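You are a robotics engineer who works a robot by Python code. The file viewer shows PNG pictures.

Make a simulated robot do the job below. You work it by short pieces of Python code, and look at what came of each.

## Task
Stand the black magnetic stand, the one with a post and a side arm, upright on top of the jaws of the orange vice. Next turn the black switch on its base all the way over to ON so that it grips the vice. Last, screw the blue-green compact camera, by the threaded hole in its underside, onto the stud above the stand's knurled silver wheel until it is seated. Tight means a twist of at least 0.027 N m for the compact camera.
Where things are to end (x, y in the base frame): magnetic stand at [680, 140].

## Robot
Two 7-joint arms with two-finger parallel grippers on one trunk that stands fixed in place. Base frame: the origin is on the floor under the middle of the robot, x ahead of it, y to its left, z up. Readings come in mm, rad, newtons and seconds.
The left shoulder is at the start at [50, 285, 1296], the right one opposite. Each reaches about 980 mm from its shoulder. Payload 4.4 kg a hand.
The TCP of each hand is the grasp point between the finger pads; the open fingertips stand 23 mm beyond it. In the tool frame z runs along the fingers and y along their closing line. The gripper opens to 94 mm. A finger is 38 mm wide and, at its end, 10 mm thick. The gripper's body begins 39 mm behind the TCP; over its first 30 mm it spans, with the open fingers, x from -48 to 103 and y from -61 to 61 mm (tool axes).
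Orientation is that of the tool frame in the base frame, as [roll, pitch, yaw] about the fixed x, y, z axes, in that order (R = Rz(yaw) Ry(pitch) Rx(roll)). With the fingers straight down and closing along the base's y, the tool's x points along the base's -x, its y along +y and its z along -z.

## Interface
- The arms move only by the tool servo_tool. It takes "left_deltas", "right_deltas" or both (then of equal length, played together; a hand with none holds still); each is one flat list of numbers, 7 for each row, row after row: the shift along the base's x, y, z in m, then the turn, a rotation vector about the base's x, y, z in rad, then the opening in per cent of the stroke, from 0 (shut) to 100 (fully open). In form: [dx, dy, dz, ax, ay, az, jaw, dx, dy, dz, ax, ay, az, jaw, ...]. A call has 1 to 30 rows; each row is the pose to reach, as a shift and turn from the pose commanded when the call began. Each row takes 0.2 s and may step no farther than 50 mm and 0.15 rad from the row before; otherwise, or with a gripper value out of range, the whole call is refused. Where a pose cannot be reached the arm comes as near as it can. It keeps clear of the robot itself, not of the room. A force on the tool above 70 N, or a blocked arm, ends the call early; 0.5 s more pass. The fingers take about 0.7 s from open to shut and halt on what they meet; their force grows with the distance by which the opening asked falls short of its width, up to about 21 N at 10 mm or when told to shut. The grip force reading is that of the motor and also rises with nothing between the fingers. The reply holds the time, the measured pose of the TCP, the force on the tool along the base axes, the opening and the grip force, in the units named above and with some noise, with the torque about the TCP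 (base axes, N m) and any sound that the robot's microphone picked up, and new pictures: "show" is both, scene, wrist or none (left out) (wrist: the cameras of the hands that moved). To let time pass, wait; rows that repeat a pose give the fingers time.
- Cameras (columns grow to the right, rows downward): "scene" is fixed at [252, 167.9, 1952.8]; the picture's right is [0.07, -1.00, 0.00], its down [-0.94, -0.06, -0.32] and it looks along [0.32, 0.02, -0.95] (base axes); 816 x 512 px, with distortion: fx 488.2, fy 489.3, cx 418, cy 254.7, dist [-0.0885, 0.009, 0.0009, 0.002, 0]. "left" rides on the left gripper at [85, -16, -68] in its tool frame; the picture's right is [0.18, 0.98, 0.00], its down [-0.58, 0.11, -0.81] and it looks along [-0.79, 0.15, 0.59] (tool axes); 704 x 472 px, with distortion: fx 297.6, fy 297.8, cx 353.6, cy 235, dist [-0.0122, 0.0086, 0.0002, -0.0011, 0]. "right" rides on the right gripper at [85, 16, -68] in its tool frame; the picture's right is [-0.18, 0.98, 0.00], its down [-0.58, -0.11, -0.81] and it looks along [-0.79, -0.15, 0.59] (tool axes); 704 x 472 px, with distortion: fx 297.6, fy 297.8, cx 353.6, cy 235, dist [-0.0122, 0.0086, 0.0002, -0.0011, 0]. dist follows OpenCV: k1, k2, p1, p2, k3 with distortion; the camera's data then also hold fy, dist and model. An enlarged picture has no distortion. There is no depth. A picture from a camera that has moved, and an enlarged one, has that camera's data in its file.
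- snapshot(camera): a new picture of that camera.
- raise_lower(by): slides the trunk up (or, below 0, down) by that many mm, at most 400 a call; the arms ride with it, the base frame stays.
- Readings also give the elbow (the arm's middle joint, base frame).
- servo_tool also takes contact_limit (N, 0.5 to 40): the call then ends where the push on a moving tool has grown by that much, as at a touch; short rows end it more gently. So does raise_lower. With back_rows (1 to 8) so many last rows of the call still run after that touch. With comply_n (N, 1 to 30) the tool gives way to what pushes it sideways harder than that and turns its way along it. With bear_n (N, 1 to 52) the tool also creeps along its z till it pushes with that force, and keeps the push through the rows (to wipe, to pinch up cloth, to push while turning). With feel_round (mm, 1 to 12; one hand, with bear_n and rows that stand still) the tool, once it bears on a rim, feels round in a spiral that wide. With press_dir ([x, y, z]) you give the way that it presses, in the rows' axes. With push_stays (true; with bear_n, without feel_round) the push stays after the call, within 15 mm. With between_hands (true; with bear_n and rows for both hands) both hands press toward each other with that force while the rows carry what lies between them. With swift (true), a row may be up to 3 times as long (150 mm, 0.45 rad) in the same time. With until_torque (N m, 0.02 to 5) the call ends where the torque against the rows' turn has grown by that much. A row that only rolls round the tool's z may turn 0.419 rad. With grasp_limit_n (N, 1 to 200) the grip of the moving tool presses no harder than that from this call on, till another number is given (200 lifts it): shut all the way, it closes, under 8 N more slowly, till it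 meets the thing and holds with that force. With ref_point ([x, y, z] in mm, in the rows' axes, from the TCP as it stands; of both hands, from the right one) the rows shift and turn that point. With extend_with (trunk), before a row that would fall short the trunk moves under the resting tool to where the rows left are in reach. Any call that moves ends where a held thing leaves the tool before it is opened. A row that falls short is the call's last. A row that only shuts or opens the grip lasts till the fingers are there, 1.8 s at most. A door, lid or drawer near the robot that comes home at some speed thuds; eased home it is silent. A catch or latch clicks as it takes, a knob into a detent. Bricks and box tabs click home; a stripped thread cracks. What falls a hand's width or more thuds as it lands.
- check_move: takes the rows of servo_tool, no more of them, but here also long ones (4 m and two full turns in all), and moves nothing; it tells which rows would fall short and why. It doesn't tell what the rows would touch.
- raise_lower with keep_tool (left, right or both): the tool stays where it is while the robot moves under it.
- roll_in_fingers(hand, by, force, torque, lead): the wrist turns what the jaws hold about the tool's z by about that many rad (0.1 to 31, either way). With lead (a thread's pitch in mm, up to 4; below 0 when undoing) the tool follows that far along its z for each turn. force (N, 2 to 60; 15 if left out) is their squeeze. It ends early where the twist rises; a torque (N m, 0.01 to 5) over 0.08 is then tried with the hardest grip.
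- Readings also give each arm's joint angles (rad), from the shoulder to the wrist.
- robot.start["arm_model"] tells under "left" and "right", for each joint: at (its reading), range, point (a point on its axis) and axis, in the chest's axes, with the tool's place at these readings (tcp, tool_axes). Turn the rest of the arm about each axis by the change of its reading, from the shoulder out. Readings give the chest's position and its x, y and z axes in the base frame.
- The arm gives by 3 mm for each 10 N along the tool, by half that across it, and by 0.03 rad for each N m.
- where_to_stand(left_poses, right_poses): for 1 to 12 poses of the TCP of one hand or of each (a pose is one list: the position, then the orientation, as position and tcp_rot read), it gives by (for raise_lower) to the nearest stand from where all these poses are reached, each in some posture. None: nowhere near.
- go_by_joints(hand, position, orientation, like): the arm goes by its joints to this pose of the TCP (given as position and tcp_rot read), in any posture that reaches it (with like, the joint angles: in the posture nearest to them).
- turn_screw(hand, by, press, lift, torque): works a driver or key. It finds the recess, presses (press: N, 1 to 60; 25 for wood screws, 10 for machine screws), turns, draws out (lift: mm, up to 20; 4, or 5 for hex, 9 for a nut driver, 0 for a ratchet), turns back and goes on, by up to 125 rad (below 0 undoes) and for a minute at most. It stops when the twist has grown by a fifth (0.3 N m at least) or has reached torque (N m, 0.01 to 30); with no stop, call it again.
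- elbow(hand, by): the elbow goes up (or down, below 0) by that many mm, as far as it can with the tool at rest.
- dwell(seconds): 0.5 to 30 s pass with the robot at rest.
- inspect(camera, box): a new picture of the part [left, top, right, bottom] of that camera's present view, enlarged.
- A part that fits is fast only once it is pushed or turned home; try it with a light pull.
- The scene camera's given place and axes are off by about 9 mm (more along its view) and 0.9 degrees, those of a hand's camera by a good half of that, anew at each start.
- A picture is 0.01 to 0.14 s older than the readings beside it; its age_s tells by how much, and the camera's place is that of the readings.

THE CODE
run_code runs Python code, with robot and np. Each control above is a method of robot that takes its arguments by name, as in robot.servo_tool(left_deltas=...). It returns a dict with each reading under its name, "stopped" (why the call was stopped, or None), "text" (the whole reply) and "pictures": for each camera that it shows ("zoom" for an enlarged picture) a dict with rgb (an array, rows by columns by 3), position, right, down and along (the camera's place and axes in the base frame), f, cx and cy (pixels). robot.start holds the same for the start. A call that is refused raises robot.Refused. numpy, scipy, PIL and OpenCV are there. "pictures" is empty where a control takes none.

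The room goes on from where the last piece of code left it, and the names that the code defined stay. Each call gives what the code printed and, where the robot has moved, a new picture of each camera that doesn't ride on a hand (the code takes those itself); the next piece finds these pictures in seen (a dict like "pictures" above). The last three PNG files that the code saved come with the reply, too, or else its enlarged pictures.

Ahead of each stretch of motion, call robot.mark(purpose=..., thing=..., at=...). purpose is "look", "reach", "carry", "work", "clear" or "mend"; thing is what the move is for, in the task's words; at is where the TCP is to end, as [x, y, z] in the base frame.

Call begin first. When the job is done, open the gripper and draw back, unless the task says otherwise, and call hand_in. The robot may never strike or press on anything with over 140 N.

Request:
begin()

```text
The code runs in /workdir/runs/start0.
time: 0.0
left_position: [485.4, 318.1, 1275.0]
left_tcp_rot: [3.141, 0.0, -3.14]
left_ft_force: [0.0, -0.3, 0.3]
left_wrist_torque: [0.0, 0.01, -0.02]
left_grip_width: 94.2
left_grip_force: 0.1
left_joint angles: [1.4, 0.986, -0.981, 2.053, 1.698, -2.011, 1.068]
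left_elbow: [292.5, 626.2, 1265.4]
right_position: [418.2, -111.6, 1337.2]
right_tcp_rot: [3.141, 0.0, 3.141]
right_ft_force: [0.2, 0.0, 0.1]
right_wrist_torque: [0.0, -0.01, -0.02]
right_grip_width: 94.2
right_grip_force: 0.1
right_joint angles: [1.71, 0.541, -1.168, 2.066, -1.22, 1.922, -1.529]
right_elbow: [416.0, -485.8, 1356.2]
trunk travel left (down, up): [-375.0, 188.0]
chest position: [0.2, 0.4, 1295.9]
chest axes: [[1.0, 0.0, 0.0], [0.0, 1.0, 0.0], [0.0, 0.0, 1.0]]
at 0 s; pictures: scene
```

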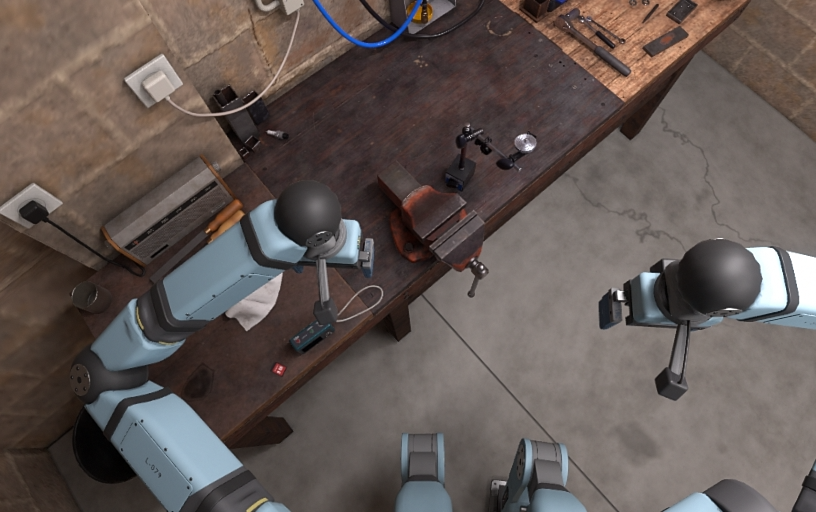

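```python
from PIL import Image
import cv2, json
print(robot.start.keys())
print(robot.start['arm_model'])
def save(p,name):
    Image.fromarray(np.asarray(p['rgb']).astype(np.uint8)).save(name)
r=robot.inspect(camera='scene',box=[420,100,560,210]); z1=r['pictures']['zoom']; save(z1,'z1.png'); print({k:v for k,v in z1.items() if k!='rgb'}, z1['rgb'].shape)
r=robot.inspect(camera='scene',box=[360,150,520,310]); z2=r['pictures']['zoom']; save(z2,'z2.png')
r=robot.inspect(camera='scene',box=[260,270,400,390]); z3=r['pictures']['zoom']; save(z3,'z3.png')
print(r['text'])
```

```text
dict_keys(['stopped', 'text', 'time', 'left_position', 'left_tcp_rot', 'left_ft_force', 'left_wrist_torque', 'left_grip_width', 'left_grip_force', 'left_joint angles', 'left_elbow', 'right_position', 'right_tcp_rot', 'right_ft_force', 'right_wrist_torque', 'right_grip_width', 'right_grip_force', 'right_joint angles', 'right_elbow', 'trunk travel left (down, up)', 'chest position', 'chest axes', 'pictures', 'arm_model'])
{'left': {'at': [1.39906, 0.98576, -0.98035, 2.05181, 1.69873, -2.0101, 1.06762], 'range': [[-1.15192, 2.96706], [-0.40143, 2.56563], [-2.56563, 2.56563], [0.03491, 2.51327], [-2.86234, 2.86234], [-2.00713, 2.00713], [-3.00197, 3.00197]], 'point': [[50.0, 209.4, 0.0], [50.0, 285.0, 0.0], [118.6, 390.0, -11.9], [294.1, 626.0, -31.0], [366.9, 535.1, 25.7], [485.9, 319.5, 141.3], [485.9, 319.5, 86.3]], 'axis': [[0.0, -1.0, 0.0], [0.1709, 0.0, 0.9853], [-0.5442, -0.8337, 0.0944], [0.3153, -0.3074, -0.8978], [-0.4374, 0.7925, -0.425], [-0.8755, -0.4832, 0.0001], [0.0003, -0.0002, 1.0]], 'slides': [False, False, False, False, False, False, False], 'tcp': [485.9, 319.5, -20.7], 'tool_axes': [[-1.0, -0.0011, 0.0003], [-0.0011, 1.0, 0.0002], [-0.0003, 0.0002, -1.0]]}, 'right': {'at': [1.71112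, 0.54158, -1.16693, 2.06647, -1.22068, 1.92143, -1.52891], 'range': [[-1.15192, 2.96706], [-0.40143, 2.56563], [-2.56563, 2.56563], [0.03491, 2.51327], [-2.86234, 2.86234], [-2.00713, 2.00713], [-3.00197, 3.00197]], 'point': [[50.0, -209.4, 0.0], [50.0, -285.0, 0.0], [156.9, -349.9, 15.1], [414.7, -485.7, 59.5], [428.5, -367.2, 109.9], [417.9, -112.0, 203.3], [417.9, -112.0, 148.3]], 'axis': [[0.0, -1.0, 0.0], [0.1399, 0.0, -0.9902], [0.8485, -0.5154, 0.1199], [-0.3292, -0.3368, 0.8822], [-0.0391, 0.9383, 0.3436], [-0.9991, -0.0417, 0.0001], [-0.0002, 0.0002, -1.0]], 'slides': [False, False, False, False, False, False, False], 'tcp': [417.9, -111.9, 41.3], 'tool_axes': [[-1.0, 0.0001, 0.0002], [0.0001, 1.0, 0.0002], [-0.0002, 0.0002, -1.0]]}}
{'position': array([ 252. ,  167.9, 1952.8]), 'right': array([ 0.0681, -0.9977,  0.    ]), 'down': array([-0.9449, -0.0645, -0.3209]), 'along': array([ 0.3201,  0.0218, -0.9471]), 'f': 2217.4, 'cx': 76.2, 'cy': 712.8, 'age_s': 0.101} (510, 816, 3)
4.18 times; it has an f, cx and cy of its own
at 0 s; pictures: z1.png, z2.png, z3.png
```

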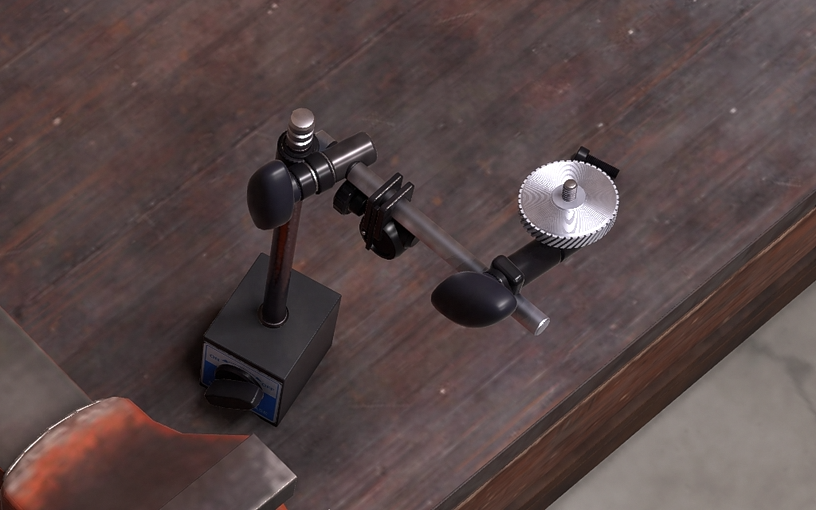

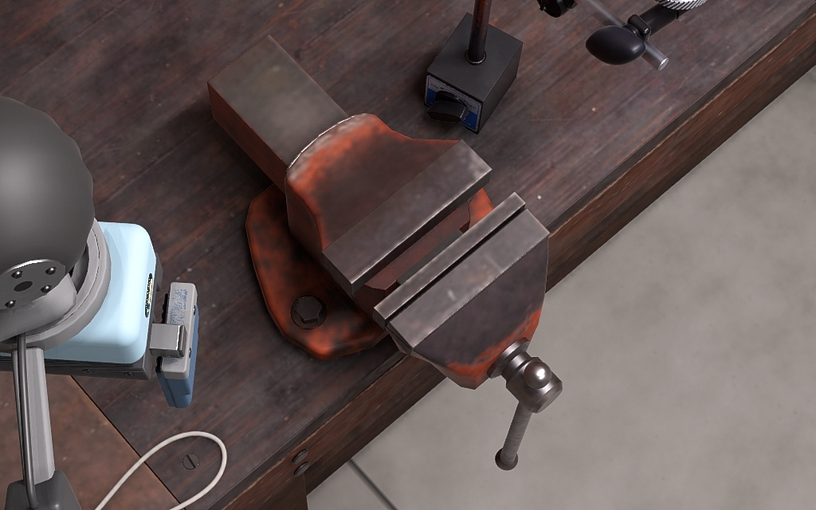

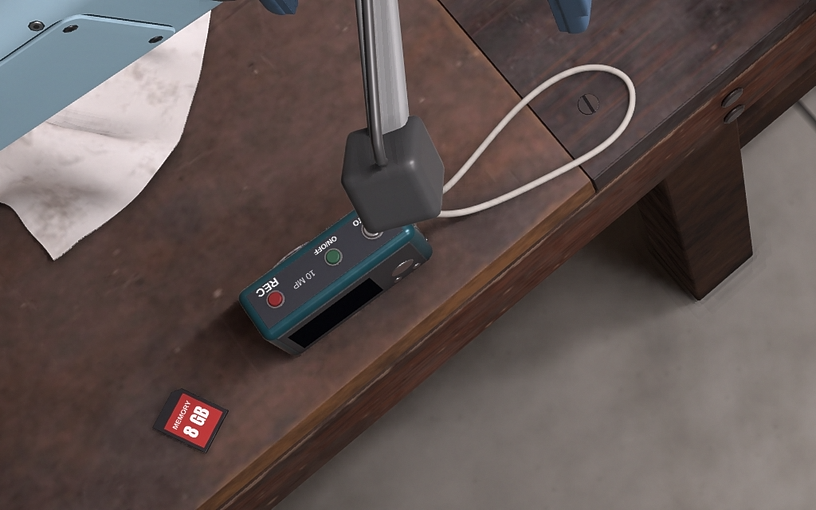

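```python
pl=robot.snapshot(camera='left')['pictures']['left']; save(pl,'l0.png')
pr=robot.snapshot(camera='right')['pictures']['right']; save(pr,'r0.png')
for p in (pl,pr): print({k:v for k,v in p.items() if k!='rgb'})
ps=robot.start['pictures']['scene'];print({k:v for k,v in ps.items() if k!='rgb'})
```

```text
{'position': array([ 400.5,  302.8, 1343.4]), 'right': array([-1.866e-01,  9.824e-01, -1.000e-04]), 'down': array([0.581 , 0.1104, 0.8064]), 'along': array([ 0.7922,  0.1505, -0.5914]), 'f': 297.6, 'cx': 353.6, 'cy': 235.0, 'fy': 297.8, 'dist': array([-0.0122,  0.0086,  0.0002, -0.0011,  0.    ]), 'model': 'radial', 'age_s': 0.041}
{'position': array([ 334.3,  -96. , 1406.4]), 'right': array([ 1.849e-01,  9.828e-01, -2.000e-04]), 'down': array([ 0.5816, -0.1092,  0.8061]), 'along': array([ 0.7922, -0.1492, -0.5918]), 'f': 297.6, 'cx': 353.6, 'cy': 235.0, 'fy': 297.8, 'dist': array([-0.0122,  0.0086,  0.0002, -0.0011,  0.    ]), 'model': 'radial', 'age_s': 0.049}
{'position': array([ 252. ,  167.9, 1952.8]), 'right': array([ 0.0681, -0.9977,  0.    ]), 'down': array([-0.9449, -0.0645, -0.3209]), 'along': array([ 0.3201,  0.0218, -0.9471]), 'f': 488.2, 'cx': 418.0, 'cy': 254.7, 'fy': 489.3, 'dist': array([-0.0885,  0.009 ,  0.0009,  0.002 ,  0.    ]), 'model': 'radial', 'age_s': 0.101}
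at 0 s; pictures: l0.png, r0.png
```

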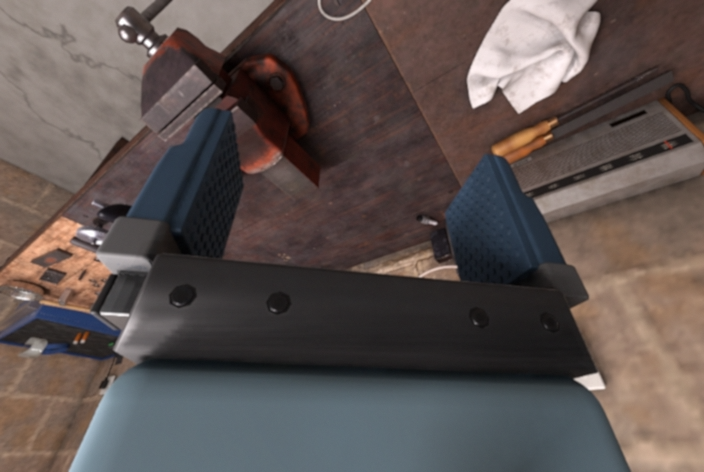

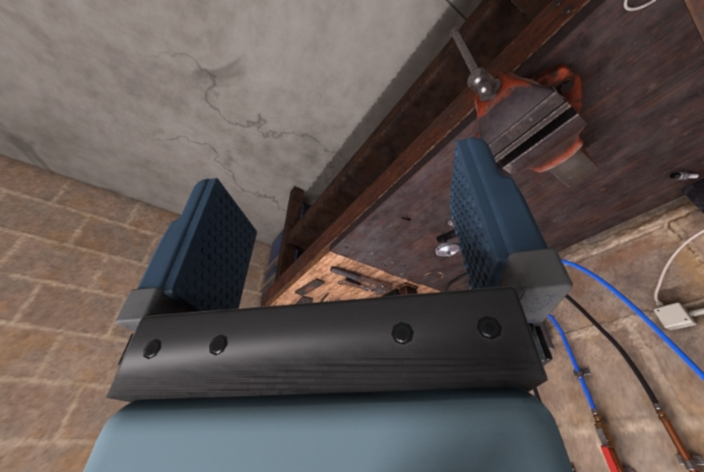

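```python
from scipy.spatial.transform import Rotation as Rot
def ray(p,u,v):
    fx=p['f']; fy=p.get('fy',fx)
    if 'dist' in p and p['dist'] is not None:
        K=np.array([[fx,0,p['cx']],[0,fy,p['cy']],[0,0,1.]])
        x,y=cv2.undistortPoints(np.array([[[u,v]]],float),K,np.array(p['dist'],float))[0,0]
    else:
        x=(u-p['cx'])/fx; y=(v-p['cy'])/fy
    d=np.array(p['along'])+x*np.array(p['right'])+y*np.array(p['down'])
    return np.array(p['position'],float), d/np.linalg.norm(d)
def proj(p,P):
    q=np.array(P,float)-np.array(p['position'])
    z=q@p['along']; x=q@p['right']/z; y=q@p['down']/z
    if 'dist' in p and p['dist'] is not None:
        k1,k2,p1,p2,k3=p['dist']; r2=x*x+y*y; s=1+k1*r2+k2*r2*r2+k3*r2**3
        x,y=x*s+2*p1*x*y+p2*(r2+2*x*x), y*s+p1*(r2+2*y*y)+2*p2*x*y
    return np.array([p['f']*x+p['cx'], p.get('fy',p['f'])*y+p['cy']])
def atz(p,u,v,z):
    o,d=ray(p,u,v); return o+d*(z-o[2])/d[2]
def tri(*obs):
    A=np.zeros((3,3)); b=np.zeros(3); rs=[]
    for p,u,v in obs:
        o,d=ray(p,u,v); M=np.eye(3)-np.outer(d,d); A+=M; b+=M@o; rs.append((o,M))
    X=np.linalg.solve(A,b)
    return X.round(1), [round(float(np.linalg.norm(M@(X-o))),1) for o,M in rs]
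def zoom(cam,box,name):
    p=robot.inspect(camera=cam,box=box)['pictures']['zoom']; save(p,name); return p
zl1=zoom('left',[90,0,330,200],'zl1.png')
zr1=zoom('right',[440,30,620,200],'zr1.png')
zr2=zoom('right',[390,190,510,280],'zr2.png')
```

```text
at 0 s; pictures: zl1.png, zr1.png, zr2.png
```

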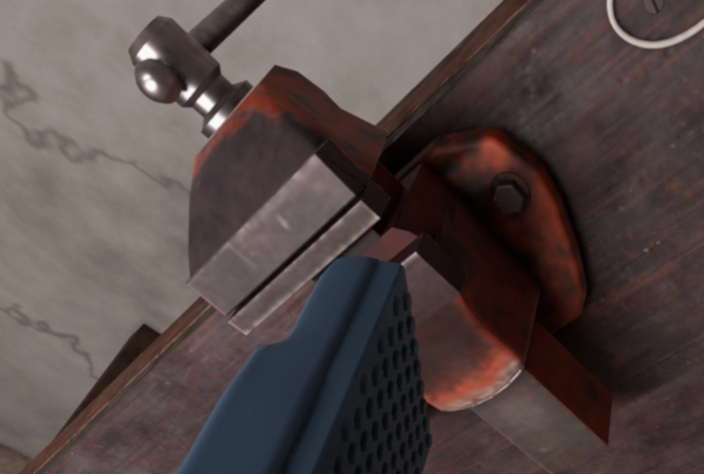

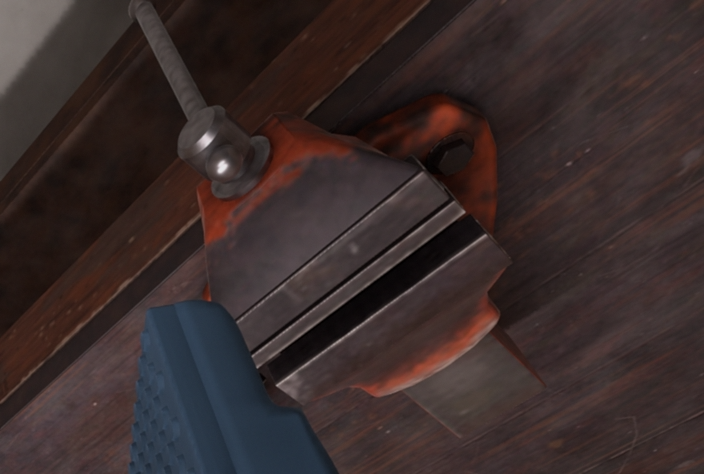

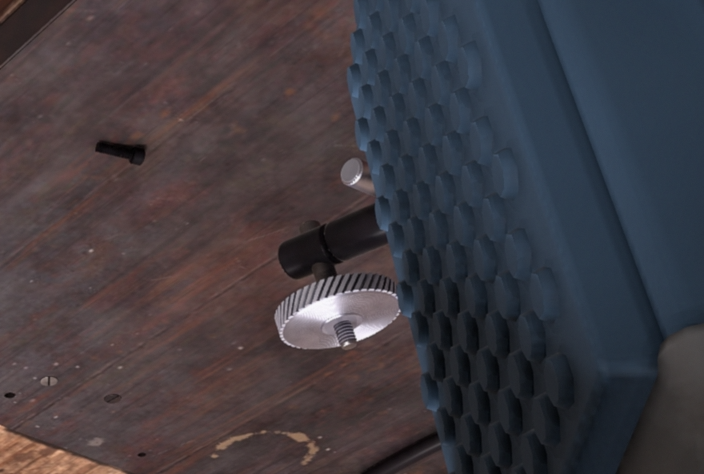

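```python
print('mov plate L',tri((z2,374,308),(zl1,380,217),(zr1,466,212)))
print('mov plate R',tri((z2,515,192),(zl1,246,334)))
print('mov jaw back L',tri((z2,412,348),(zl1,328,142),(zr1,421,170)))
print('mov jaw back R',tri((z2,549,235),(zl1,188,282)))
print('fix L in',tri((z2,353,287),(zr1,486,234),(zl1,420,235)))
print('fix L out',tri((z2,323,254),(zr1,511,261)))
print('fix R in',tri((z2,492,169),(zr1,277,384)))
print('bolt',tri((z2,308,310),(zl1,510,195),(zr1,455,158)))
print('slide end',tri((z2,208,82),(zl1,609,443),(zr1,545,386)))
print('stud tip',tri((z1,570,184),(zr2,348,344)))
print('rod end',tri((z1,542,327),(zr2,352,172)))
print('screw on table',tri((z1,582,153),(zr2,138,155)))
print('ball',tri((z2,537,374),(zl1,156,78),(zr1,222,166)))
```

```text
mov plate L (array([611.5, 173.3, 994.6]), [16.1, 9.1, 14.7])
mov plate R (array([699.1,  82.7, 983.5]), [10.5, 10.5])
mov jaw back L (array([589.1, 148.3, 980.8]), [16.1, 10.2, 16.9])
mov jaw back R (array([673. ,  57.1, 975.7]), [10.8, 10.8])
fix L in (array([624.8, 189.3, 991.8]), [15.3, 18.1, 11.3])
fix L out (array([ 633.7,  197.1, 1017.8]), [12.3, 12.3])
fix R in (array([ 693.3,   90.3, 1027.6]), [9.3, 9.3])
bolt (array([644. , 221.4, 891.4]), [16.5, 9.8, 16.1])
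slide end (array([784.3, 301.9, 961.6]), [13.1, 10.9, 15.2])
stud tip (array([ 783.3,  -10.8, 1132.9]), [5.0, 5.0])
rod end (array([ 733.6,   -6.2, 1100.1]), [6.1, 6.1])
screw on table (array([937.4, -61.1, 923.2]), [4.2, 4.2])
ball (array([589. ,  59.1, 946.4]), [16.5, 8.1, 16.4])
at 0 s; pictures: none, as the robot has not moved
```

```python
zg1=zoom('scene',[300,220,400,330],'zg1.png')
zg2=zoom('scene',[580,260,720,410],'zg2.png')
zb=zoom('scene',[435,155,495,200],'zb.png')
def Rm(rpy): return Rot.from_euler('xyz',rpy).as_matrix()
S=robot.start
for h,p in (('left',zg1),('right',zg2)):
    R=Rm(S[h+'_tcp_rot']); T=np.array(S[h+'_position'])
    print(h,[ (tuple(q),proj(p,T+R@np.array(q)).round(0)) for q in ([0,0,0],[19,-47,23],[-19,-47,23],[19,-57,23],[-19,-57,23],[19,47,23],[-19,47,23],[85,-16 if h=='left' else 16,-68])])
```

```text
left [((0, 0, 0), array([305., 121.])), ((19, -47, 23), array([453., 208.])), ((-19, -47, 23), array([465.,  99.])), ((19, -57, 23), array([484., 210.])), ((-19, -57, 23), array([495., 101.])), ((19, 47, 23), array([167., 190.])), ((-19, 47, 23), array([184.,  82.])), ((85, -16, -68), array([281., 329.]))]
right [((0, 0, 0), array([362., 131.])), ((19, -47, 23), array([458., 198.])), ((-19, -47, 23), array([449., 106.])), ((19, -57, 23), array([483., 199.])), ((-19, -57, 23), array([474., 108.])), ((19, 47, 23), array([224., 182.])), ((-19, 47, 23), array([220.,  91.])), ((85, 16, -68), array([422., 326.]))]
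at 0 s; pictures: zg1.png, zg2.png, zb.png
```

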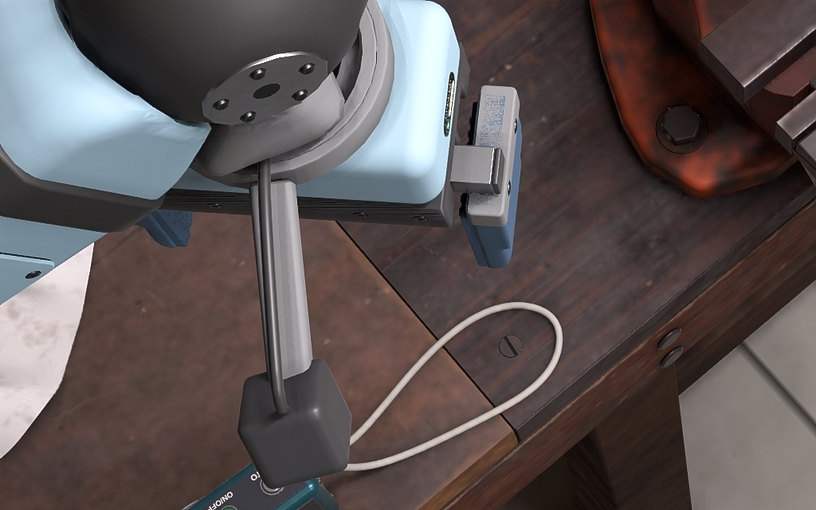

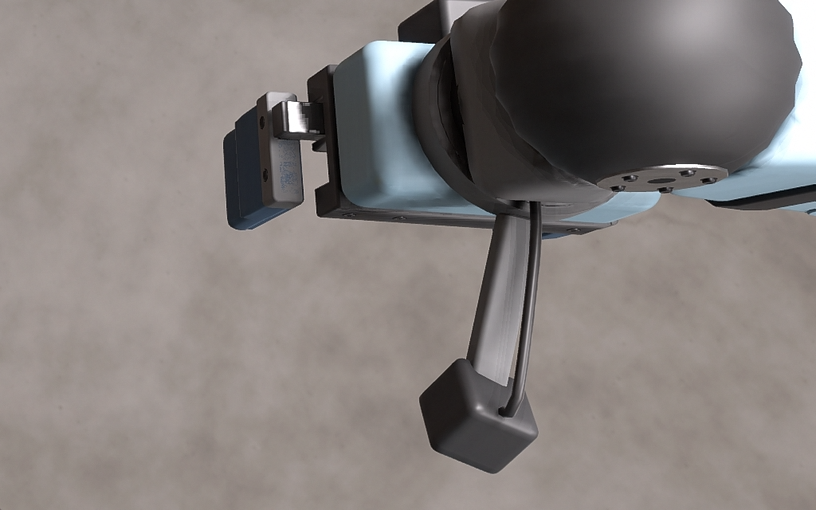

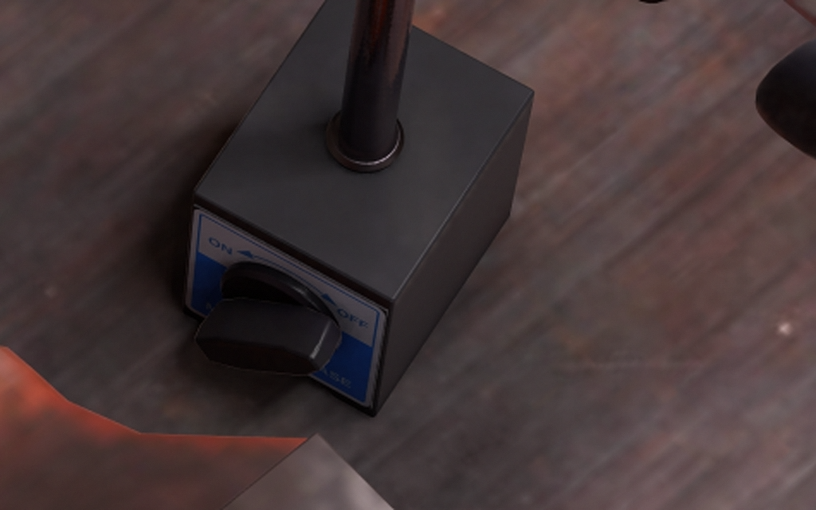

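```python
za=zoom('scene',[400,0,660,130],'za.png')
zr3=zoom('right',[270,190,470,310],'zr3.png')
zr4=zoom('right',[560,0,704,200],'zr4.png')
```

```text
at 0 s; pictures: za.png, zr3.png, zr4.png
```

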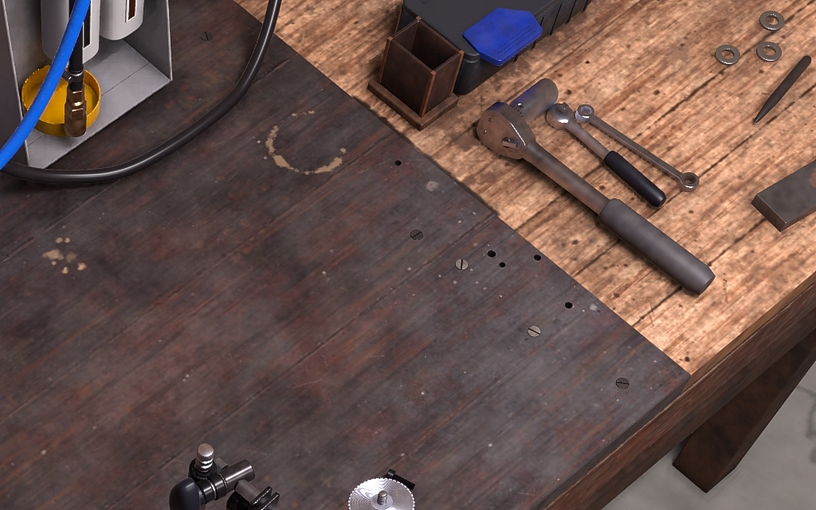

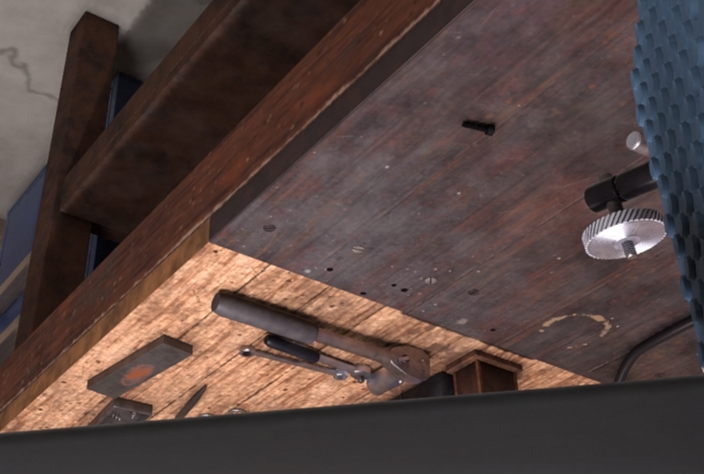

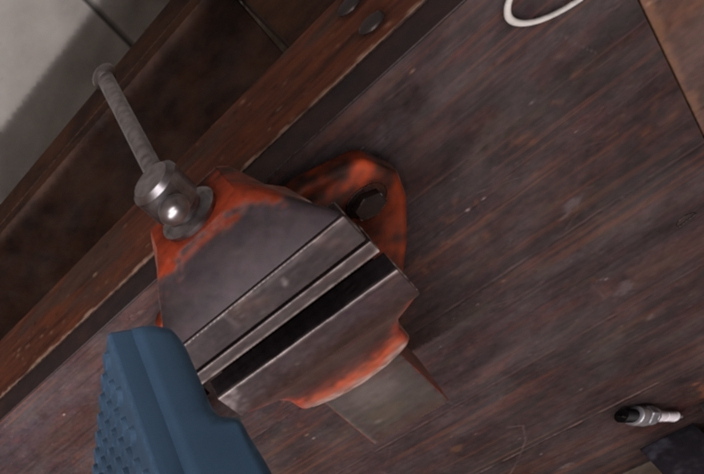

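```python
zc=zoom('scene',[170,110,330,240],'zc.png')
zl2=zoom('left',[300,0,560,170],'zl2.png')
zl3=zoom('left',[390,120,570,260],'zl3.png')
```

```text
at 0 s; pictures: zc.png, zl2.png, zl3.png
```

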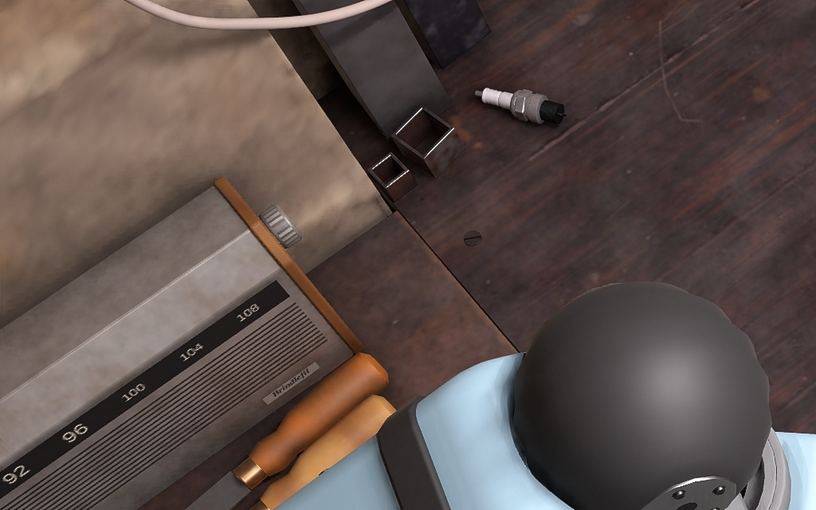

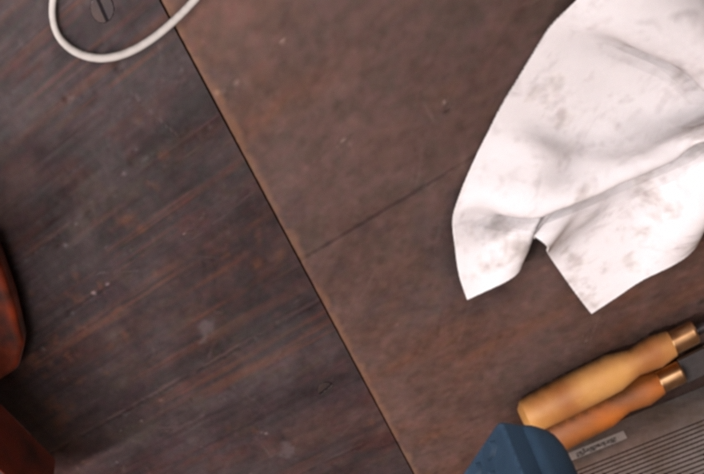

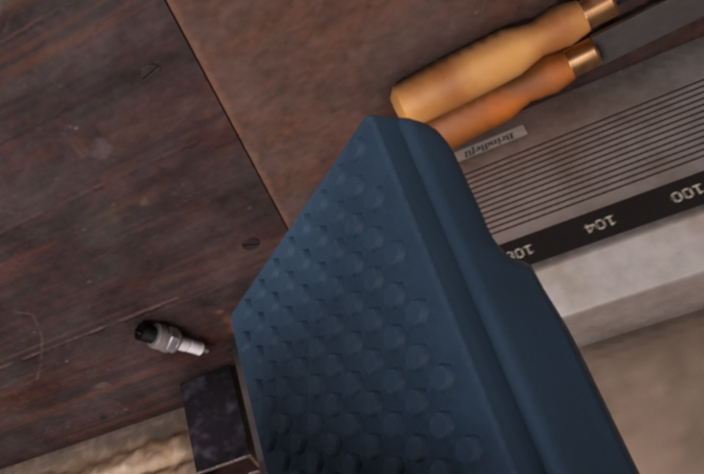

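```python
from scipy.optimize import least_squares
CAM={'scene':0,'left':1,'right':2}
DEL=np.zeros((3,6))
def tag(p,cam,rd=None):
    p['cam']=cam; return p
for p in (z1,z2,z3,zg1,zg2,zb,za,zc,ps): tag(p,'scene')
for p in (pl,zl1,zl2,zl3): tag(p,'left')
for p in (pr,zr1,zr2,zr3,zr4): tag(p,'right')
def corr(p,D=None,e=None):
    D=DEL if D is None else D
    d=D[CAM[p['cam']]].copy()
    if e is not None: d=d+e
    R=np.array([p['right'],p['down'],p['along']],float).T
    U,_,Vt=np.linalg.svd(R); R=U@Vt
    R2=R@Rot.from_rotvec(d[3:]).as_matrix()
    q={k:v for k,v in p.items()}
    q['position']=np.array(p['position'])+R@d[:3]; q['right'],q['down'],q['along']=R2.T
    return q
OBS={ 
'sA':[(za,622,383),(zr3,269,228)],'sB':[(za,534,331),(zr3,358,250)],'sC':[(za,461,264),(zr3,430,281),(zr2,49,381)],
'sD':[(za,416,235),(zr3,474,292),(zr2,113,398)],'hE':[(za,398,162),(zr3,493,329),(zr2,142,454)],'hF':[(za,569,305),(zr3,330,269)],
'hG':[(za,491,254),(zr3,404,290),(zr2,10,395)],'pc':[(za,691,375),(zr3,210,241)],
'sS':[(zg1,511,346),(z3,588,104),(zl2,102,9)],'sH':[(zc,472,238),(zl3,250,243)],
'plug':[(zc,521,103),(zl3,171,339),(zr4,648,414)],'scr':[(zc,683,119),(zl3,32,314),(zr4,522,426)],
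'104':[(zc,191,352),(zl3,599,226)],'brin':[(zc,290,383),(zl3,489,144)],'ferr':[(zc,248,475),(zl3,584,57)],
'b1':[(z3,733,98),(zr4,371,22)],'b2':[(z3,734,114),(zr4,348,5)],
'mpL':[(z2,374,308),(zl1,380,217),(zr1,466,212)],'mpR':[(z2,515,192),(zl1,246,334)],
'mbL':[(z2,412,348),(zl1,328,142),(zr1,421,170)],'mbR':[(z2,549,235),(zl1,188,282)],
'fiL':[(z2,353,287),(zr1,486,234),(zl1,420,235)],'fiR':[(z2,492,169),(zr1,277,384)],
'bolt':[(z2,308,310),(zl1,510,195),(zr1,455,158)],'slide':[(z2,208,82),(zl1,609,443),(zr1,545,386)],
'stud':[(z1,570,184),(zr2,348,344)],'rod':[(z1,542,327),(zr2,352,172)],'tscr':[(z1,582,153),(zr2,138,155)],
'ball':[(z2,537,374),(zl1,156,78),(zr1,222,166)]}
TABLE=['sA','sB','sC','sD','hE','hF','hG','pc','sS','sH','scr']
RL=Rm(S['left_tcp_rot']);TL=np.array(S['left_position']);RR=Rm(S['right_tcp_rot']);TR=np.array(S['right_position'])
def BA(OBS,TABLE,verbose=True):
    names=list(OBS); X0=[tri(*[(corr(p),u,v) for p,u,v in OBS[n]])[0] for n in names]
    x0=np.r_[DEL.ravel(),[880,25,-45,30,48,17],np.ravel(X0)]
    def res(x,det=False):
        D=x[:18].reshape(3,6); zt,xr,zr,y1,y2,xf=x[18:24]; X=x[24:].reshape(-1,3); r=[]; dd={}
        cache={}
        def C(p):
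            if id(p) not in cache: cache[id(p)]=corr(p,D)
            return cache[id(p)]
        r+=list(D[0,:3]/np.array([5,5,8]))+list(D[0,3:]/0.009)
        for k in (1,2): r+=list(D[k,:3]/3)+list(D[k,3:]/0.005)
        for n,P in zip(names,X):
            dd[n]=[]
            for p,u,v in OBS[n]:
                sg=np.hypot(1.5,p['f']*0.0012)
                e=(proj(C(p),P)-[u,v])/sg; r+=list(e); dd[n].append(round(float(np.linalg.norm(e)),1))
            if n in TABLE: r.append((P[2]-zt)/0.7)
        def tool(p,R,T,q,uv,sg):
            e=(proj(C(p),T+R@np.array(q))-uv)/sg; r.extend(e); dd.setdefault('tool',[]).append(round(float(np.linalg.norm(e)),1))
        for y,uv in zip((-y2,-y1,y1,y2),((181,295),(277,302),(479,317),(549,322))): tool(pl,RL,TL,[xr,y,zr],uv,1.5)
        for y,uv in zip((-y2,-y1,y1,y2),((152,349),(219,344),(402,333),(489,327))): tool(pr,RR,TR,[xr,y,zr],uv,1.5)
        for y,uv in zip((-y2,-y1,y1),((421,218),(362,214),(216,206))): tool(zg1,RL,TL,[xr,y,zr],uv,4)
        for y,uv in zip((y2,y1),((348,215),(399,219))): tool(zg2,RR,TR,[xr,y,zr],uv,4)
        tool(pl,RL,TL,[xf,-47.1,23],(230,110),3);tool(pl,RL,TL,[xf,47.1,23],(487,153),3)
        tool(pr,RR,TR,[xf,-47.1,23],(217,178),3);tool(pr,RR,TR,[xf,47.1,23],(458,140),3)
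        r.append((xf-18)/2)
        return dd if det else np.array(r)
    s=least_squares(res,x0,loss='soft_l1',f_scale=1.5,x_scale='jac')
    D=s.x[:18].reshape(3,6); X=dict(zip(names,s.x[24:].reshape(-1,3)))
    if verbose:
        print('D',D[:,:3].round(1),np.degrees(D[:,3:]).round(2),s.x[18:24].round(1))
        dd=res(s.x,True); cov=np.linalg.inv(s.jac.T@s.jac); sd=np.sqrt(np.diag(cov))[24:].reshape(-1,3)
        for n,q in zip(names,sd): print(n,X[n].round(1),dd[n],q.round(1))
        print(dd['tool'])
    return D,X,s.x[18]
DEL,PT,ZT=BA(OBS,TABLE)
```

```text
D [[-2.3 -8.7  7.6]
 [-2.6  2.6  1.6]
 [ 6.1 -5.4 -4.1]] [[ 0.81 -0.51 -0.14]
 [-0.35  0.27 -0.34]
 [ 0.41 -0.15 -0.02]] [854.9  25.7 -46.3  21.3  38.7  18.6]
sA [1116.4 -262.5  854.9] [0.3, 0.3] [7.2 3.5 5.2]
sB [1167.9 -186.3  854.9] [0.3, 0.4] [7.6 3.2 5.2]
sC [1238.1 -122.7  854.9] [0.3, 0.4, 0.0] [8.1 2.9 5.2]
sD [1268.3  -81.2  854.9] [0.1, 0.1, 0.1] [8.4 2.8 5.2]
hE [1352.3  -64.8  854.9] [0.4, 0.4, 0.2] [9.2 2.9 5.2]
hF [1198.1 -218.6  854.9] [0.1, 0.1] [7.9 3.4 5.2]
hG [1251.2 -150.3  854.9] [0.3, 0.3, 0.1] [8.3 3.  5.2]
pc [1128.6 -323.   854.9] [0.2, 0.3] [7.3 3.9 5.2]
sS [543.5 306.4 855. ] [0.5, 0.7, 0.7] [2.8 1.6 5.2]
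sH [853.8 619.5 854.9] [0.3, 0.3] [4.6 3.9 5.2]
plug [956.1 602.7 861.3] [0.4, 0.4, 1.0] [5.6 4.1 5.5]
scr [956.  491.8 854.9] [0.3, 0.3, 0.2] [5.4 3.3 5.1]
104 [712.4 733.  955. ] [0.4, 0.2] [4.1 5.  5.1]
brin [733.  712.5 869.6] [0.0, 0.0] [5.  5.7 7.2]
ferr [668.9 726.3 867.8] [0.2, 0.1] [4.4 5.9 7.1]
b1 [565.1 230.4 803.5] [0.3, 0.2] [3.5 2.4 5.6]
b2 [566.3 231.  763.2] [0.1, 0.1] [3.6 2.5 6.2]
mpL [620.4 180.5 992.5] [0.3, 0.7, 0.6] [2.6 1.3 2.5]
mpR [710.   91.5 994.1] [0.4, 0.2] [3.7 2.  4.2]
mbL [597.3 155.7 979.3] [1.4, 3.0, 2.0] [2.7 1.3 2.7]
mbR [682.9  67.4 989.4] [0.9, 0.4] [3.6 2.2 4.2]
fiL [634.8 197.  988. ] [1.0, 3.4, 4.8] [2.9 1.4 2.9]
fiR [726.2 107.5 991. ] [0.5, 0.3] [3.9 1.7 4.1]
bolt [655.  229.4 885.2] [0.2, 0.2, 0.1] [3.1 1.6 3.5]
slide [801.7 313.2 950.8] [0.4, 0.3, 0.2] [3.7 1.9 3.7]
stud [ 8.2420e+02 -3.0000e-01  1.1016e+03] [0.1, 0.1] [3.8 1.4 3.1]
rod [ 773.6    4.8 1063.6] [0.0, 0.0] [3.7 1.4 3.2]
tscr [1006.4  -55.3  857.5] [0.6, 0.5] [7.2 2.3 6.4]
ball [597.1  65.8 946. ] [1.0, 0.3, 0.4] [2.7 1.4 2.7]
[0.7, 0.3, 0.3, 0.5, 0.8, 0.4, 0.4, 0.6, 0.1, 0.2, 0.6, 0.3, 0.1, 0.3, 0.3, 0.2, 0.3]
at 0 s; pictures: none, as the robot has not moved
```

```python
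np.set_printoptions(suppress=True,precision=3,linewidth=160)
def A(p,u,v,z): return atz(corr(p),u,v,z).round(1)
def above(p,u,v,xy):
    o,d=ray(corr(p),u,v); t=(np.array(xy[:2])-o[:2])@d[:2]/(d[:2]@d[:2]); return (o+t*d).round(1)
b1=A(zb,375,417,855); b2=A(zb,510,215,855); b3=A(zb,186,312,855)
print('base bottom',b1,b2,b3,np.linalg.norm(b1-b2),np.linalg.norm(b1-b3))
t1=above(zb,391,302,b1); t2=above(zb,534,92,b2); t3=above(zb,194,192,b3); print('top',t1,t2,t3)
zt=np.mean([t1[2],t2[2],t3[2]])
c=[A(z1,*uv,zt) for uv in ((282,383),(341,296),(263,253),(203,336))]; print(c,np.mean(c,0),[np.linalg.norm(c[i]-c[i-1]) for i in range(4)])
print('dir',np.degrees(np.arctan2(*(c[0]-c[1])[1::-1])),np.degrees(np.arctan2(*(c[3]-c[2])[1::-1])))
pb=A(zb,365,140,zt+1); print('post foot',pb,'post top',above(z1,302,118,pb))
print('clamp',above(z1,298,150,pb))
for n,uv in dict(knob1=(272,192),cross_end=(368,148),cross_rod=(350,170),clamp2=(388,210),knob2=(470,298),rodend=(542,327),cl3=(505,272)).items(): print(n,A(z1,*uv,1063), A(z1,*uv,1075))
print('wheel',A(z1,569,198,1092),np.linalg.norm(A(z1,519,198,1092)-A(z1,619,198,1092)))
for n,uv in dict(fo_R=(460,139),fi_R=(492,169),fi_L=(353,287),fo_L=(323,254),mp_R=(515,192),mp_L=(374,308),mp2R=(525,204),mp2L=(384,321),mjR=(527,209),mjL=(387,325),mbR=(549,235),mbL=(412,348)).items(): print(n,A(z2,*uv,992))
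# camera
cb=A(z3,298,354,855); print('cam bottom corner',cb, above(z3,270,338,cb))
for n,uv in dict(c1=(238,297),c2=(270,338),c3=(415,228),rec=(275,298),on=(334,256),ph=(372,230)).items(): print(n,A(z3,*uv,913))
print('strap',A(z3,445,190,857),A(z3,440,215,857),A(z3,625,75,857))
```

```text
base bottom [822.1 110.  855. ] [874.6  81.9 855. ] [845.2 153.2 855. ] 59.54712419588371 48.988263900652775
top [822.2 110.7 908.3] [874.6  82.2 908.9] [845.2 153.9 909.1]
[array([820.3, 111.5, 908.8]), array([874.4,  82.4, 908.8]), array([897.7, 125. , 908.8]), array([845.3, 154.4, 908.8])] [859.425 118.325 908.8  ] [np.float64(49.65289518245638), np.float64(61.42979732996034), np.float64(48.5556381896068), np.float64(60.08427414889864)]
dir 151.7245124923392 150.7045809162198
post foot [859.9 118.  909.8] post top [ 859.9  118.4 1087.6]
clamp [ 859.9  118.  1062.3]
knob1 [ 836.   129.1 1063. ] [ 828.2  129.7 1075. ]
cross_end [ 862.7   85.6 1063. ] [ 854.6   86.8 1075. ]
cross_rod [ 850.3   93.6 1063. ] [ 842.3   94.6 1075. ]
clamp2 [ 830.1   75.5 1063. ] [ 822.4   76.8 1075. ]
knob2 [ 786.6   37.2 1063. ] [ 779.5   39.  1075. ]
rodend [ 773.9    4.7 1063. ] [ 767.    7. 1075.]
cl3 [ 801.1   21.6 1063. ] [ 793.8   23.6 1075. ]
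wheel [ 823.2   -1.6 1092. ] 44.50123593789279
fo_R [747.6 129.9 992. ]
fi_R [726.4 107.1 992. ]
fi_L [633.9 195.4 992. ]
fo_L [656.1 217.  992. ]
mp_R [710.4  90.9 992. ]
mp_L [620.1 180.5 992. ]
mp2R [702.   83.9 992. ]
mp2L [611.5 173.4 992. ]
mjR [698.4  82.4 992. ]
mjL [608.8 171.3 992. ]
mbR [680.4  67.1 992. ]
mbL [594. 154. 992.]
cam bottom corner [395.7 446.6 855. ] [395.3 446.8 915. ]
c1 [414.8 466.8 913. ]
c2 [395.5 447.3 913. ]
c3 [456.4 381.8 913. ]
rec [415.7 447.9 913. ]
on [439.1 421.2 913. ]
ph [453.8 403.7 913. ]
strap [488.8 379.6 857. ] [474.9 380.6 857. ] [560.3 288.3 857. ]
at 0 s; pictures: none, as the robot has not moved
```

```python
zs1=tag(zoom('scene',[448,115,508,165],'zs1.png'),'scene')
zs2=tag(zoom('scene',[485,125,545,178],'zs2.png'),'scene')
zl4=tag(zoom('left',[60,185,150,265],'zl4.png'),'left')
```

```text
at 0 s; pictures: zs1.png, zs2.png, zl4.png
```

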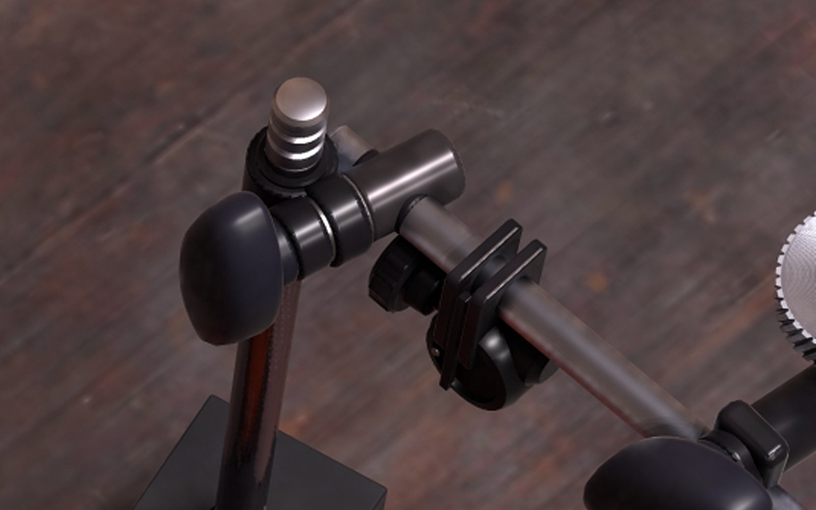

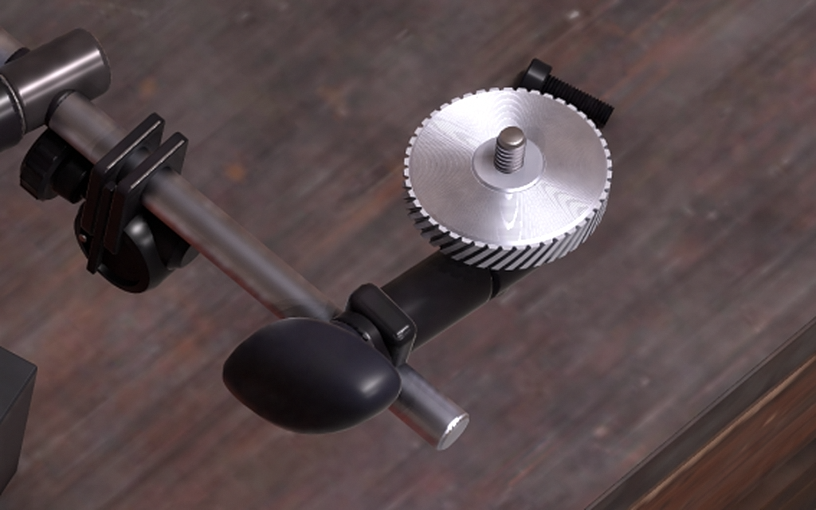

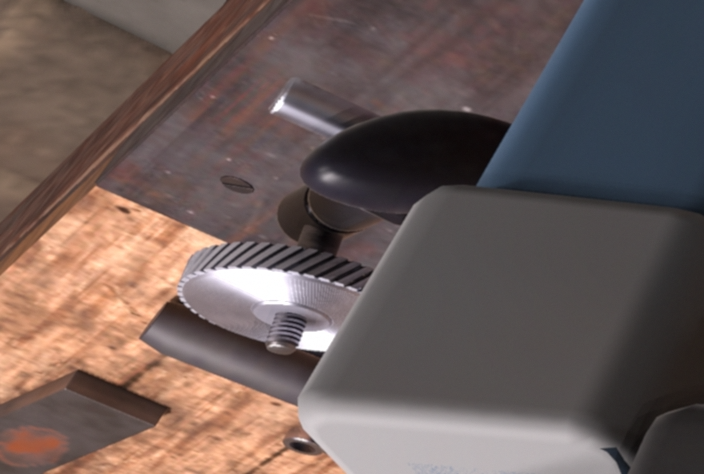

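```python
for p in (zs1,zs2): tag(p,'scene')
def T3(*obs): return tri(*[(corr(p),u,v) for p,u,v in obs])
print('stud tip',T3((zl4,281,346),(zs2,511,135),(zr2,348,344)))
print('stud base',T3((zl4,292,314),(zs2,508,166),(zr2,341,325)))
print('rod end',T3((zl4,283,95),(zs2,455,430),(zr2,352,172)))
for n,uv in dict(knob1=(230,268),kl=(182,265),kb=(225,345),kt=(240,192),cross_end=(445,160),cross_rod=(415,195),rodback=(340,135)).items(): print(n,A(zs1,*uv,1063))
for uv in ((272,36),(208,82),(345,117),(288,168)): print('slide',A(z2,*uv,951))
for uv in ((375,113),(330,125),(288,170),(420,140),(295,205)): print('cast',A(z2,*uv,985))
AM=S['arm_model']
def FK(h,q,chest=np.array([0,0,1295.9])):
    m=AM[h]; R=np.eye(3); t=np.zeros(3); pts=[]
    for i in range(7):
        a=np.array(m['axis'][i]); a=a/np.linalg.norm(a); p=np.array(m['point'][i]); pts.append(R@p+t+chest)
        Ri=Rot.from_rotvec(a*(q[i]-m['at'][i])).as_matrix(); t=R@(p-Ri@p)+t; R=R@Ri
    return R@np.array(m['tcp'])+t+chest, R@np.array(m['tool_axes']).T, pts
def IK(h,P,R,q0,chest=np.array([0,0,1295.9]),w=0.02):
    rg=np.array(AM[h]['range']); q0=np.clip(q0,rg[:,0]+1e-3,rg[:,1]-1e-3)
    def f(q):
        p,r,_=FK(h,q,chest); return np.r_[(p-P)/100,Rot.from_matrix(r@R.T).as_rotvec(),w*(q-q0)]
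    s=least_squares(f,q0,bounds=(rg[:,0],rg[:,1])); return s.x,np.linalg.norm(s.fun[:6])
def ori(head,tilt,roll=0):
    # fingers point along heading (deg), tilted down by tilt; roll 0: tool x up / forward; roll about tool z
    h,t=np.radians([head,tilt]); z=np.array([np.cos(h)*np.cos(t),np.sin(h)*np.cos(t),-np.sin(t)])
    x=np.array([np.cos(h)*np.sin(t),np.sin(h)*np.sin(t),np.cos(t)]); y=np.cross(z,x)
    return np.c_[x,y,z]@Rot.from_rotvec([0,0,np.radians(roll)]).as_matrix()
CMD={'left':[TL.copy(),RL.copy(),100.],'right':[TR.copy(),RR.copy(),100.]}
LAST=dict(S)
from scipy.interpolate import CubicSpline, PchipInterpolator
from scipy.spatial.transform import RotationSpline
def path(h,wps,vmax=35,wmax=0.11,n=None,ease=True,start=None):
    P0,R0,j0=CMD[h] if start is None else start
    Ps=[P0]+[np.array(w[0],float) for w in wps]; Rs=[R0]; js=[j0]
    for w in wps: Rs.append(Rs[-1] if w[1] is None else w[1]); js.append(js[-1] if len(w)<3 or w[2] is None else w[2])
    d=[max(np.linalg.norm(Ps[i+1]-Ps[i])/vmax,Rot.from_matrix(Rs[i+1]@Rs[i].T).magnitude()/wmax,0.3) for i in range(len(wps))]
    s=np.r_[0,np.cumsum(d)]
    if n is None: n=int(np.ceil(s[-1]))+(1 if ease else 0)
    u=np.arange(1,n+1)/n
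    if ease and n>3:
        v=np.minimum(1,np.minimum(np.arange(1,n+1),np.arange(n,0,-1))/2.2); u=np.cumsum(v)/v.sum()
    t=u*s[-1]
    P=PchipInterpolator(s,np.array(Ps))(t) if len(Ps)>2 else np.array([Ps[0]+(Ps[1]-Ps[0])*k for k in u])
    R=RotationSpline(s,Rot.from_matrix(np.array(Rs)))(t).as_matrix(); J=np.interp(t,s,js)
    return [(P[i],R[i],float(J[i])) for i in range(n)]
def rows(h,poses):
    P0,R0,_=CMD[h]; out=[]
    for P,R,j in poses: out+=list((P-P0)/1000)+list(Rot.from_matrix(R@R0.T).as_rotvec())+[j]
    return [float(x) for x in out]
def rep(r,hs=('left','right')):
    print('t',r.get('time'),'stopped:',r.get('stopped'))
    for h in hs: print(h,r[h+'_position'],r[h+'_tcp_rot'],'F',r[h+'_ft_force'],'T',r[h+'_wrist_torque'],'w',r[h+'_grip_width'],r[h+'_grip_force'],'\n   q',r[h+'_joint angles'],'elb',r[h+'_elbow'])
def sync(h,r=None):
    r=LAST if r is None else r
    CMD[h][0]=np.array(r[h+'_position'],float); CMD[h][1]=Rm(r[h+'_tcp_rot'])
def run(left=None,right=None,quiet=False,**kw):
    global LAST
    a={}; hs=[]
    if left is not None and right is not None:
        n=max(len(left),len(right)); left=left+[left[-1]]*(n-len(left)); right=right+[right[-1]]*(n-len(right))
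    for h,ps_ in (('left',left),('right',right)):
        if ps_ is not None: a[h+'_deltas']=rows(h,ps_); hs.append((h,ps_))
    r=robot.servo_tool(**a,**kw); LAST=r
    for h,ps_ in hs:
        CMD[h]=[ps_[-1][0].copy(),ps_[-1][1].copy(),ps_[-1][2]]
        if r['stopped']: sync(h,r)
    if not quiet: rep(r,[h for h,_ in hs])
    return r
def check(left=None,right=None):
    a={}
    if left is not None: a['left_deltas']=rows('left',left)
    if right is not None: a['right_deltas']=rows('right',right)
    print(robot.check_move(**a)['text'])
POST=np.array([859.8,118.2,1005.])
Rg=ori(-70,14)
pre=POST-Rg[:,2]*110+[0,0,45]
pp=path('left',[([640,330,1200],ori(-110,60)),(pre,Rg,60),(POST,Rg,50)])
q=np.array(S['left_joint angles'])
for P,R,j in pp:
    q,e=IK('left',P,R,q); print(P.round(0),q.round(2),round(e,3),FK('left',q)[2][3].round(0))
check(left=pp)
```

```text
stud tip (array([ 824.2,   -0.1, 1102.6]), [1.1, 0.3, 0.9])
stud base (array([ 822.4,   -1.1, 1094.7]), [1.0, 0.8, 0.5])
rod end (array([ 774.4,    4.7, 1064.1]), [1.1, 0.4, 0.8])
knob1 [ 834.4  130.  1063. ]
kl [ 834.5  140.1 1063. ]
kb [ 815.8  130.3 1063. ]
kt [ 853.2  128.8 1063. ]
cross_end [ 864.    85.8 1063. ]
cross_rod [ 854.9   91.9 1063. ]
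rodback [ 868.7  108.2 1063. ]
slide [842.6 269.5 951. ]
slide [801.6 312.5 951. ]
slide [780.2 211.3 951. ]
slide [737.  248.8 951. ]
cast [767.1 189.4 985. ]
cast [755.6 219.9 985. ]
cast [719.4 246.1 985. ]
cast [748.4 157.  985. ]
cast [693.5 239.1 985. ]
[ 490.  319. 1274.] [ 1.4   0.98 -0.98  2.03  1.71 -2.01  1.11] 0.0 [ 295.  625. 1264.]
[ 499.  322. 1271.] [ 1.39  0.98 -0.99  2.    1.72 -2.    1.18] 0.0 [ 298.  623. 1263.]
[ 509.  324. 1267.] [ 1.39  0.97 -1.    1.95  1.74 -2.    1.25] 0.0 [ 301.  621. 1261.]
[ 520.  325. 1262.] [ 1.38  0.95 -1.01  1.91  1.74 -2.    1.33] 0.0 [ 304.  618. 1259.]
[ 532.  327. 1257.] [ 1.38  0.94 -1.02  1.87  1.75 -1.99  1.41] 0.0 [ 308.  615. 1257.]
[ 544.  328. 1251.] [ 1.37  0.93 -1.03  1.82  1.76 -1.98  1.49] 0.0 [ 312.  611. 1254.]
[ 557.  329. 1245.] [ 1.37  0.91 -1.03  1.77  1.77 -1.97  1.56] 0.0 [ 317.  607. 1251.]
[ 570.  329. 1238.] [ 1.36  0.9  -1.04  1.72  1.77 -1.95  1.63] 0.0 [ 321.  603. 1248.]
[ 584.  330. 1231.] [ 1.35  0.89 -1.04  1.67  1.78 -1.93  1.7 ] 0.0 [ 324.  599. 1244.]
[ 598.  330. 1223.] [ 1.33  0.87 -1.04  1.62  1.8  -1.89  1.76] 0.0 [ 327.  596. 1240.]
[ 612.  330. 1215.] [ 1.32  0.86 -1.03  1.57  1.81 -1.85  1.82] 0.0 [ 330.  593. 1234.]
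[ 627.  330. 1207.] [ 1.3   0.85 -1.02  1.52  1.84 -1.8   1.86] 0.0 [ 331.  590. 1227.]
[ 642.  330. 1199.] [ 1.27  0.84 -1.    1.48  1.86 -1.74  1.9 ] 0.0 [ 332.  588. 1219.]
[ 659.  328. 1190.] [ 1.24  0.83 -0.98  1.43  1.89 -1.66  1.94] 0.0 [ 332.  584. 1209.]
[ 678.  322. 1179.] [ 1.2   0.81 -0.95  1.39  1.92 -1.57  1.96] 0.0 [ 334.  579. 1198.]
[ 699.  314. 1168.] [ 1.16  0.79 -0.92  1.34  1.94 -1.48  1.98] 0.0 [ 337.  571. 1184.]
[ 720.  304. 1156.] [ 1.12  0.75 -0.89  1.29  1.97 -1.38  1.99] 0.0 [ 342.  560. 1169.]
[ 741.  291. 1144.] [ 1.08  0.71 -0.86  1.24  1.99 -1.29  1.98] 0.0 [ 347.  546. 1153.]
[ 762.  277. 1130.] [ 1.05  0.66 -0.83  1.19  2.01 -1.2   1.97] 0.0 [ 353.  530. 1137.]
[ 782.  262. 1116.] [ 1.02  0.6  -0.8   1.13  2.03 -1.12  1.94] 0.0 [ 360.  511. 1123.]
[ 800.  246. 1101.] [ 1.    0.54 -0.78  1.07  2.05 -1.06  1.9 ] 0.0 [ 367.  490. 1110.]
[ 815.  229. 1086.] [ 0.99  0.48 -0.76  1.    2.07 -1.02  1.86] 0.0 [ 374.  468. 1101.]
[ 828.  211. 1070.] [ 0.99  0.43 -0.75  0.93  2.07 -1.    1.81] 0.0 [ 383.  446. 1095.]
[ 839.  188. 1053.] [ 1.    0.36 -0.75  0.85  2.07 -0.99  1.76] 0.0 [ 392.  421. 1093.]
[ 849.  160. 1033.] [ 1.01  0.29 -0.76  0.75  2.07 -0.99  1.71] 0.0 [ 403.  391. 1094.]
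[ 856.  132. 1014.] [ 1.03  0.21 -0.76  0.64  2.07 -0.98  1.65] 0.0 [ 413.  361. 1097.]
[ 860.  118. 1005.] [ 1.04  0.17 -0.76  0.58  2.07 -0.98  1.61] 0.0 [ 417.  344. 1100.]
every row is in reach
at 0 s; pictures: scene
```

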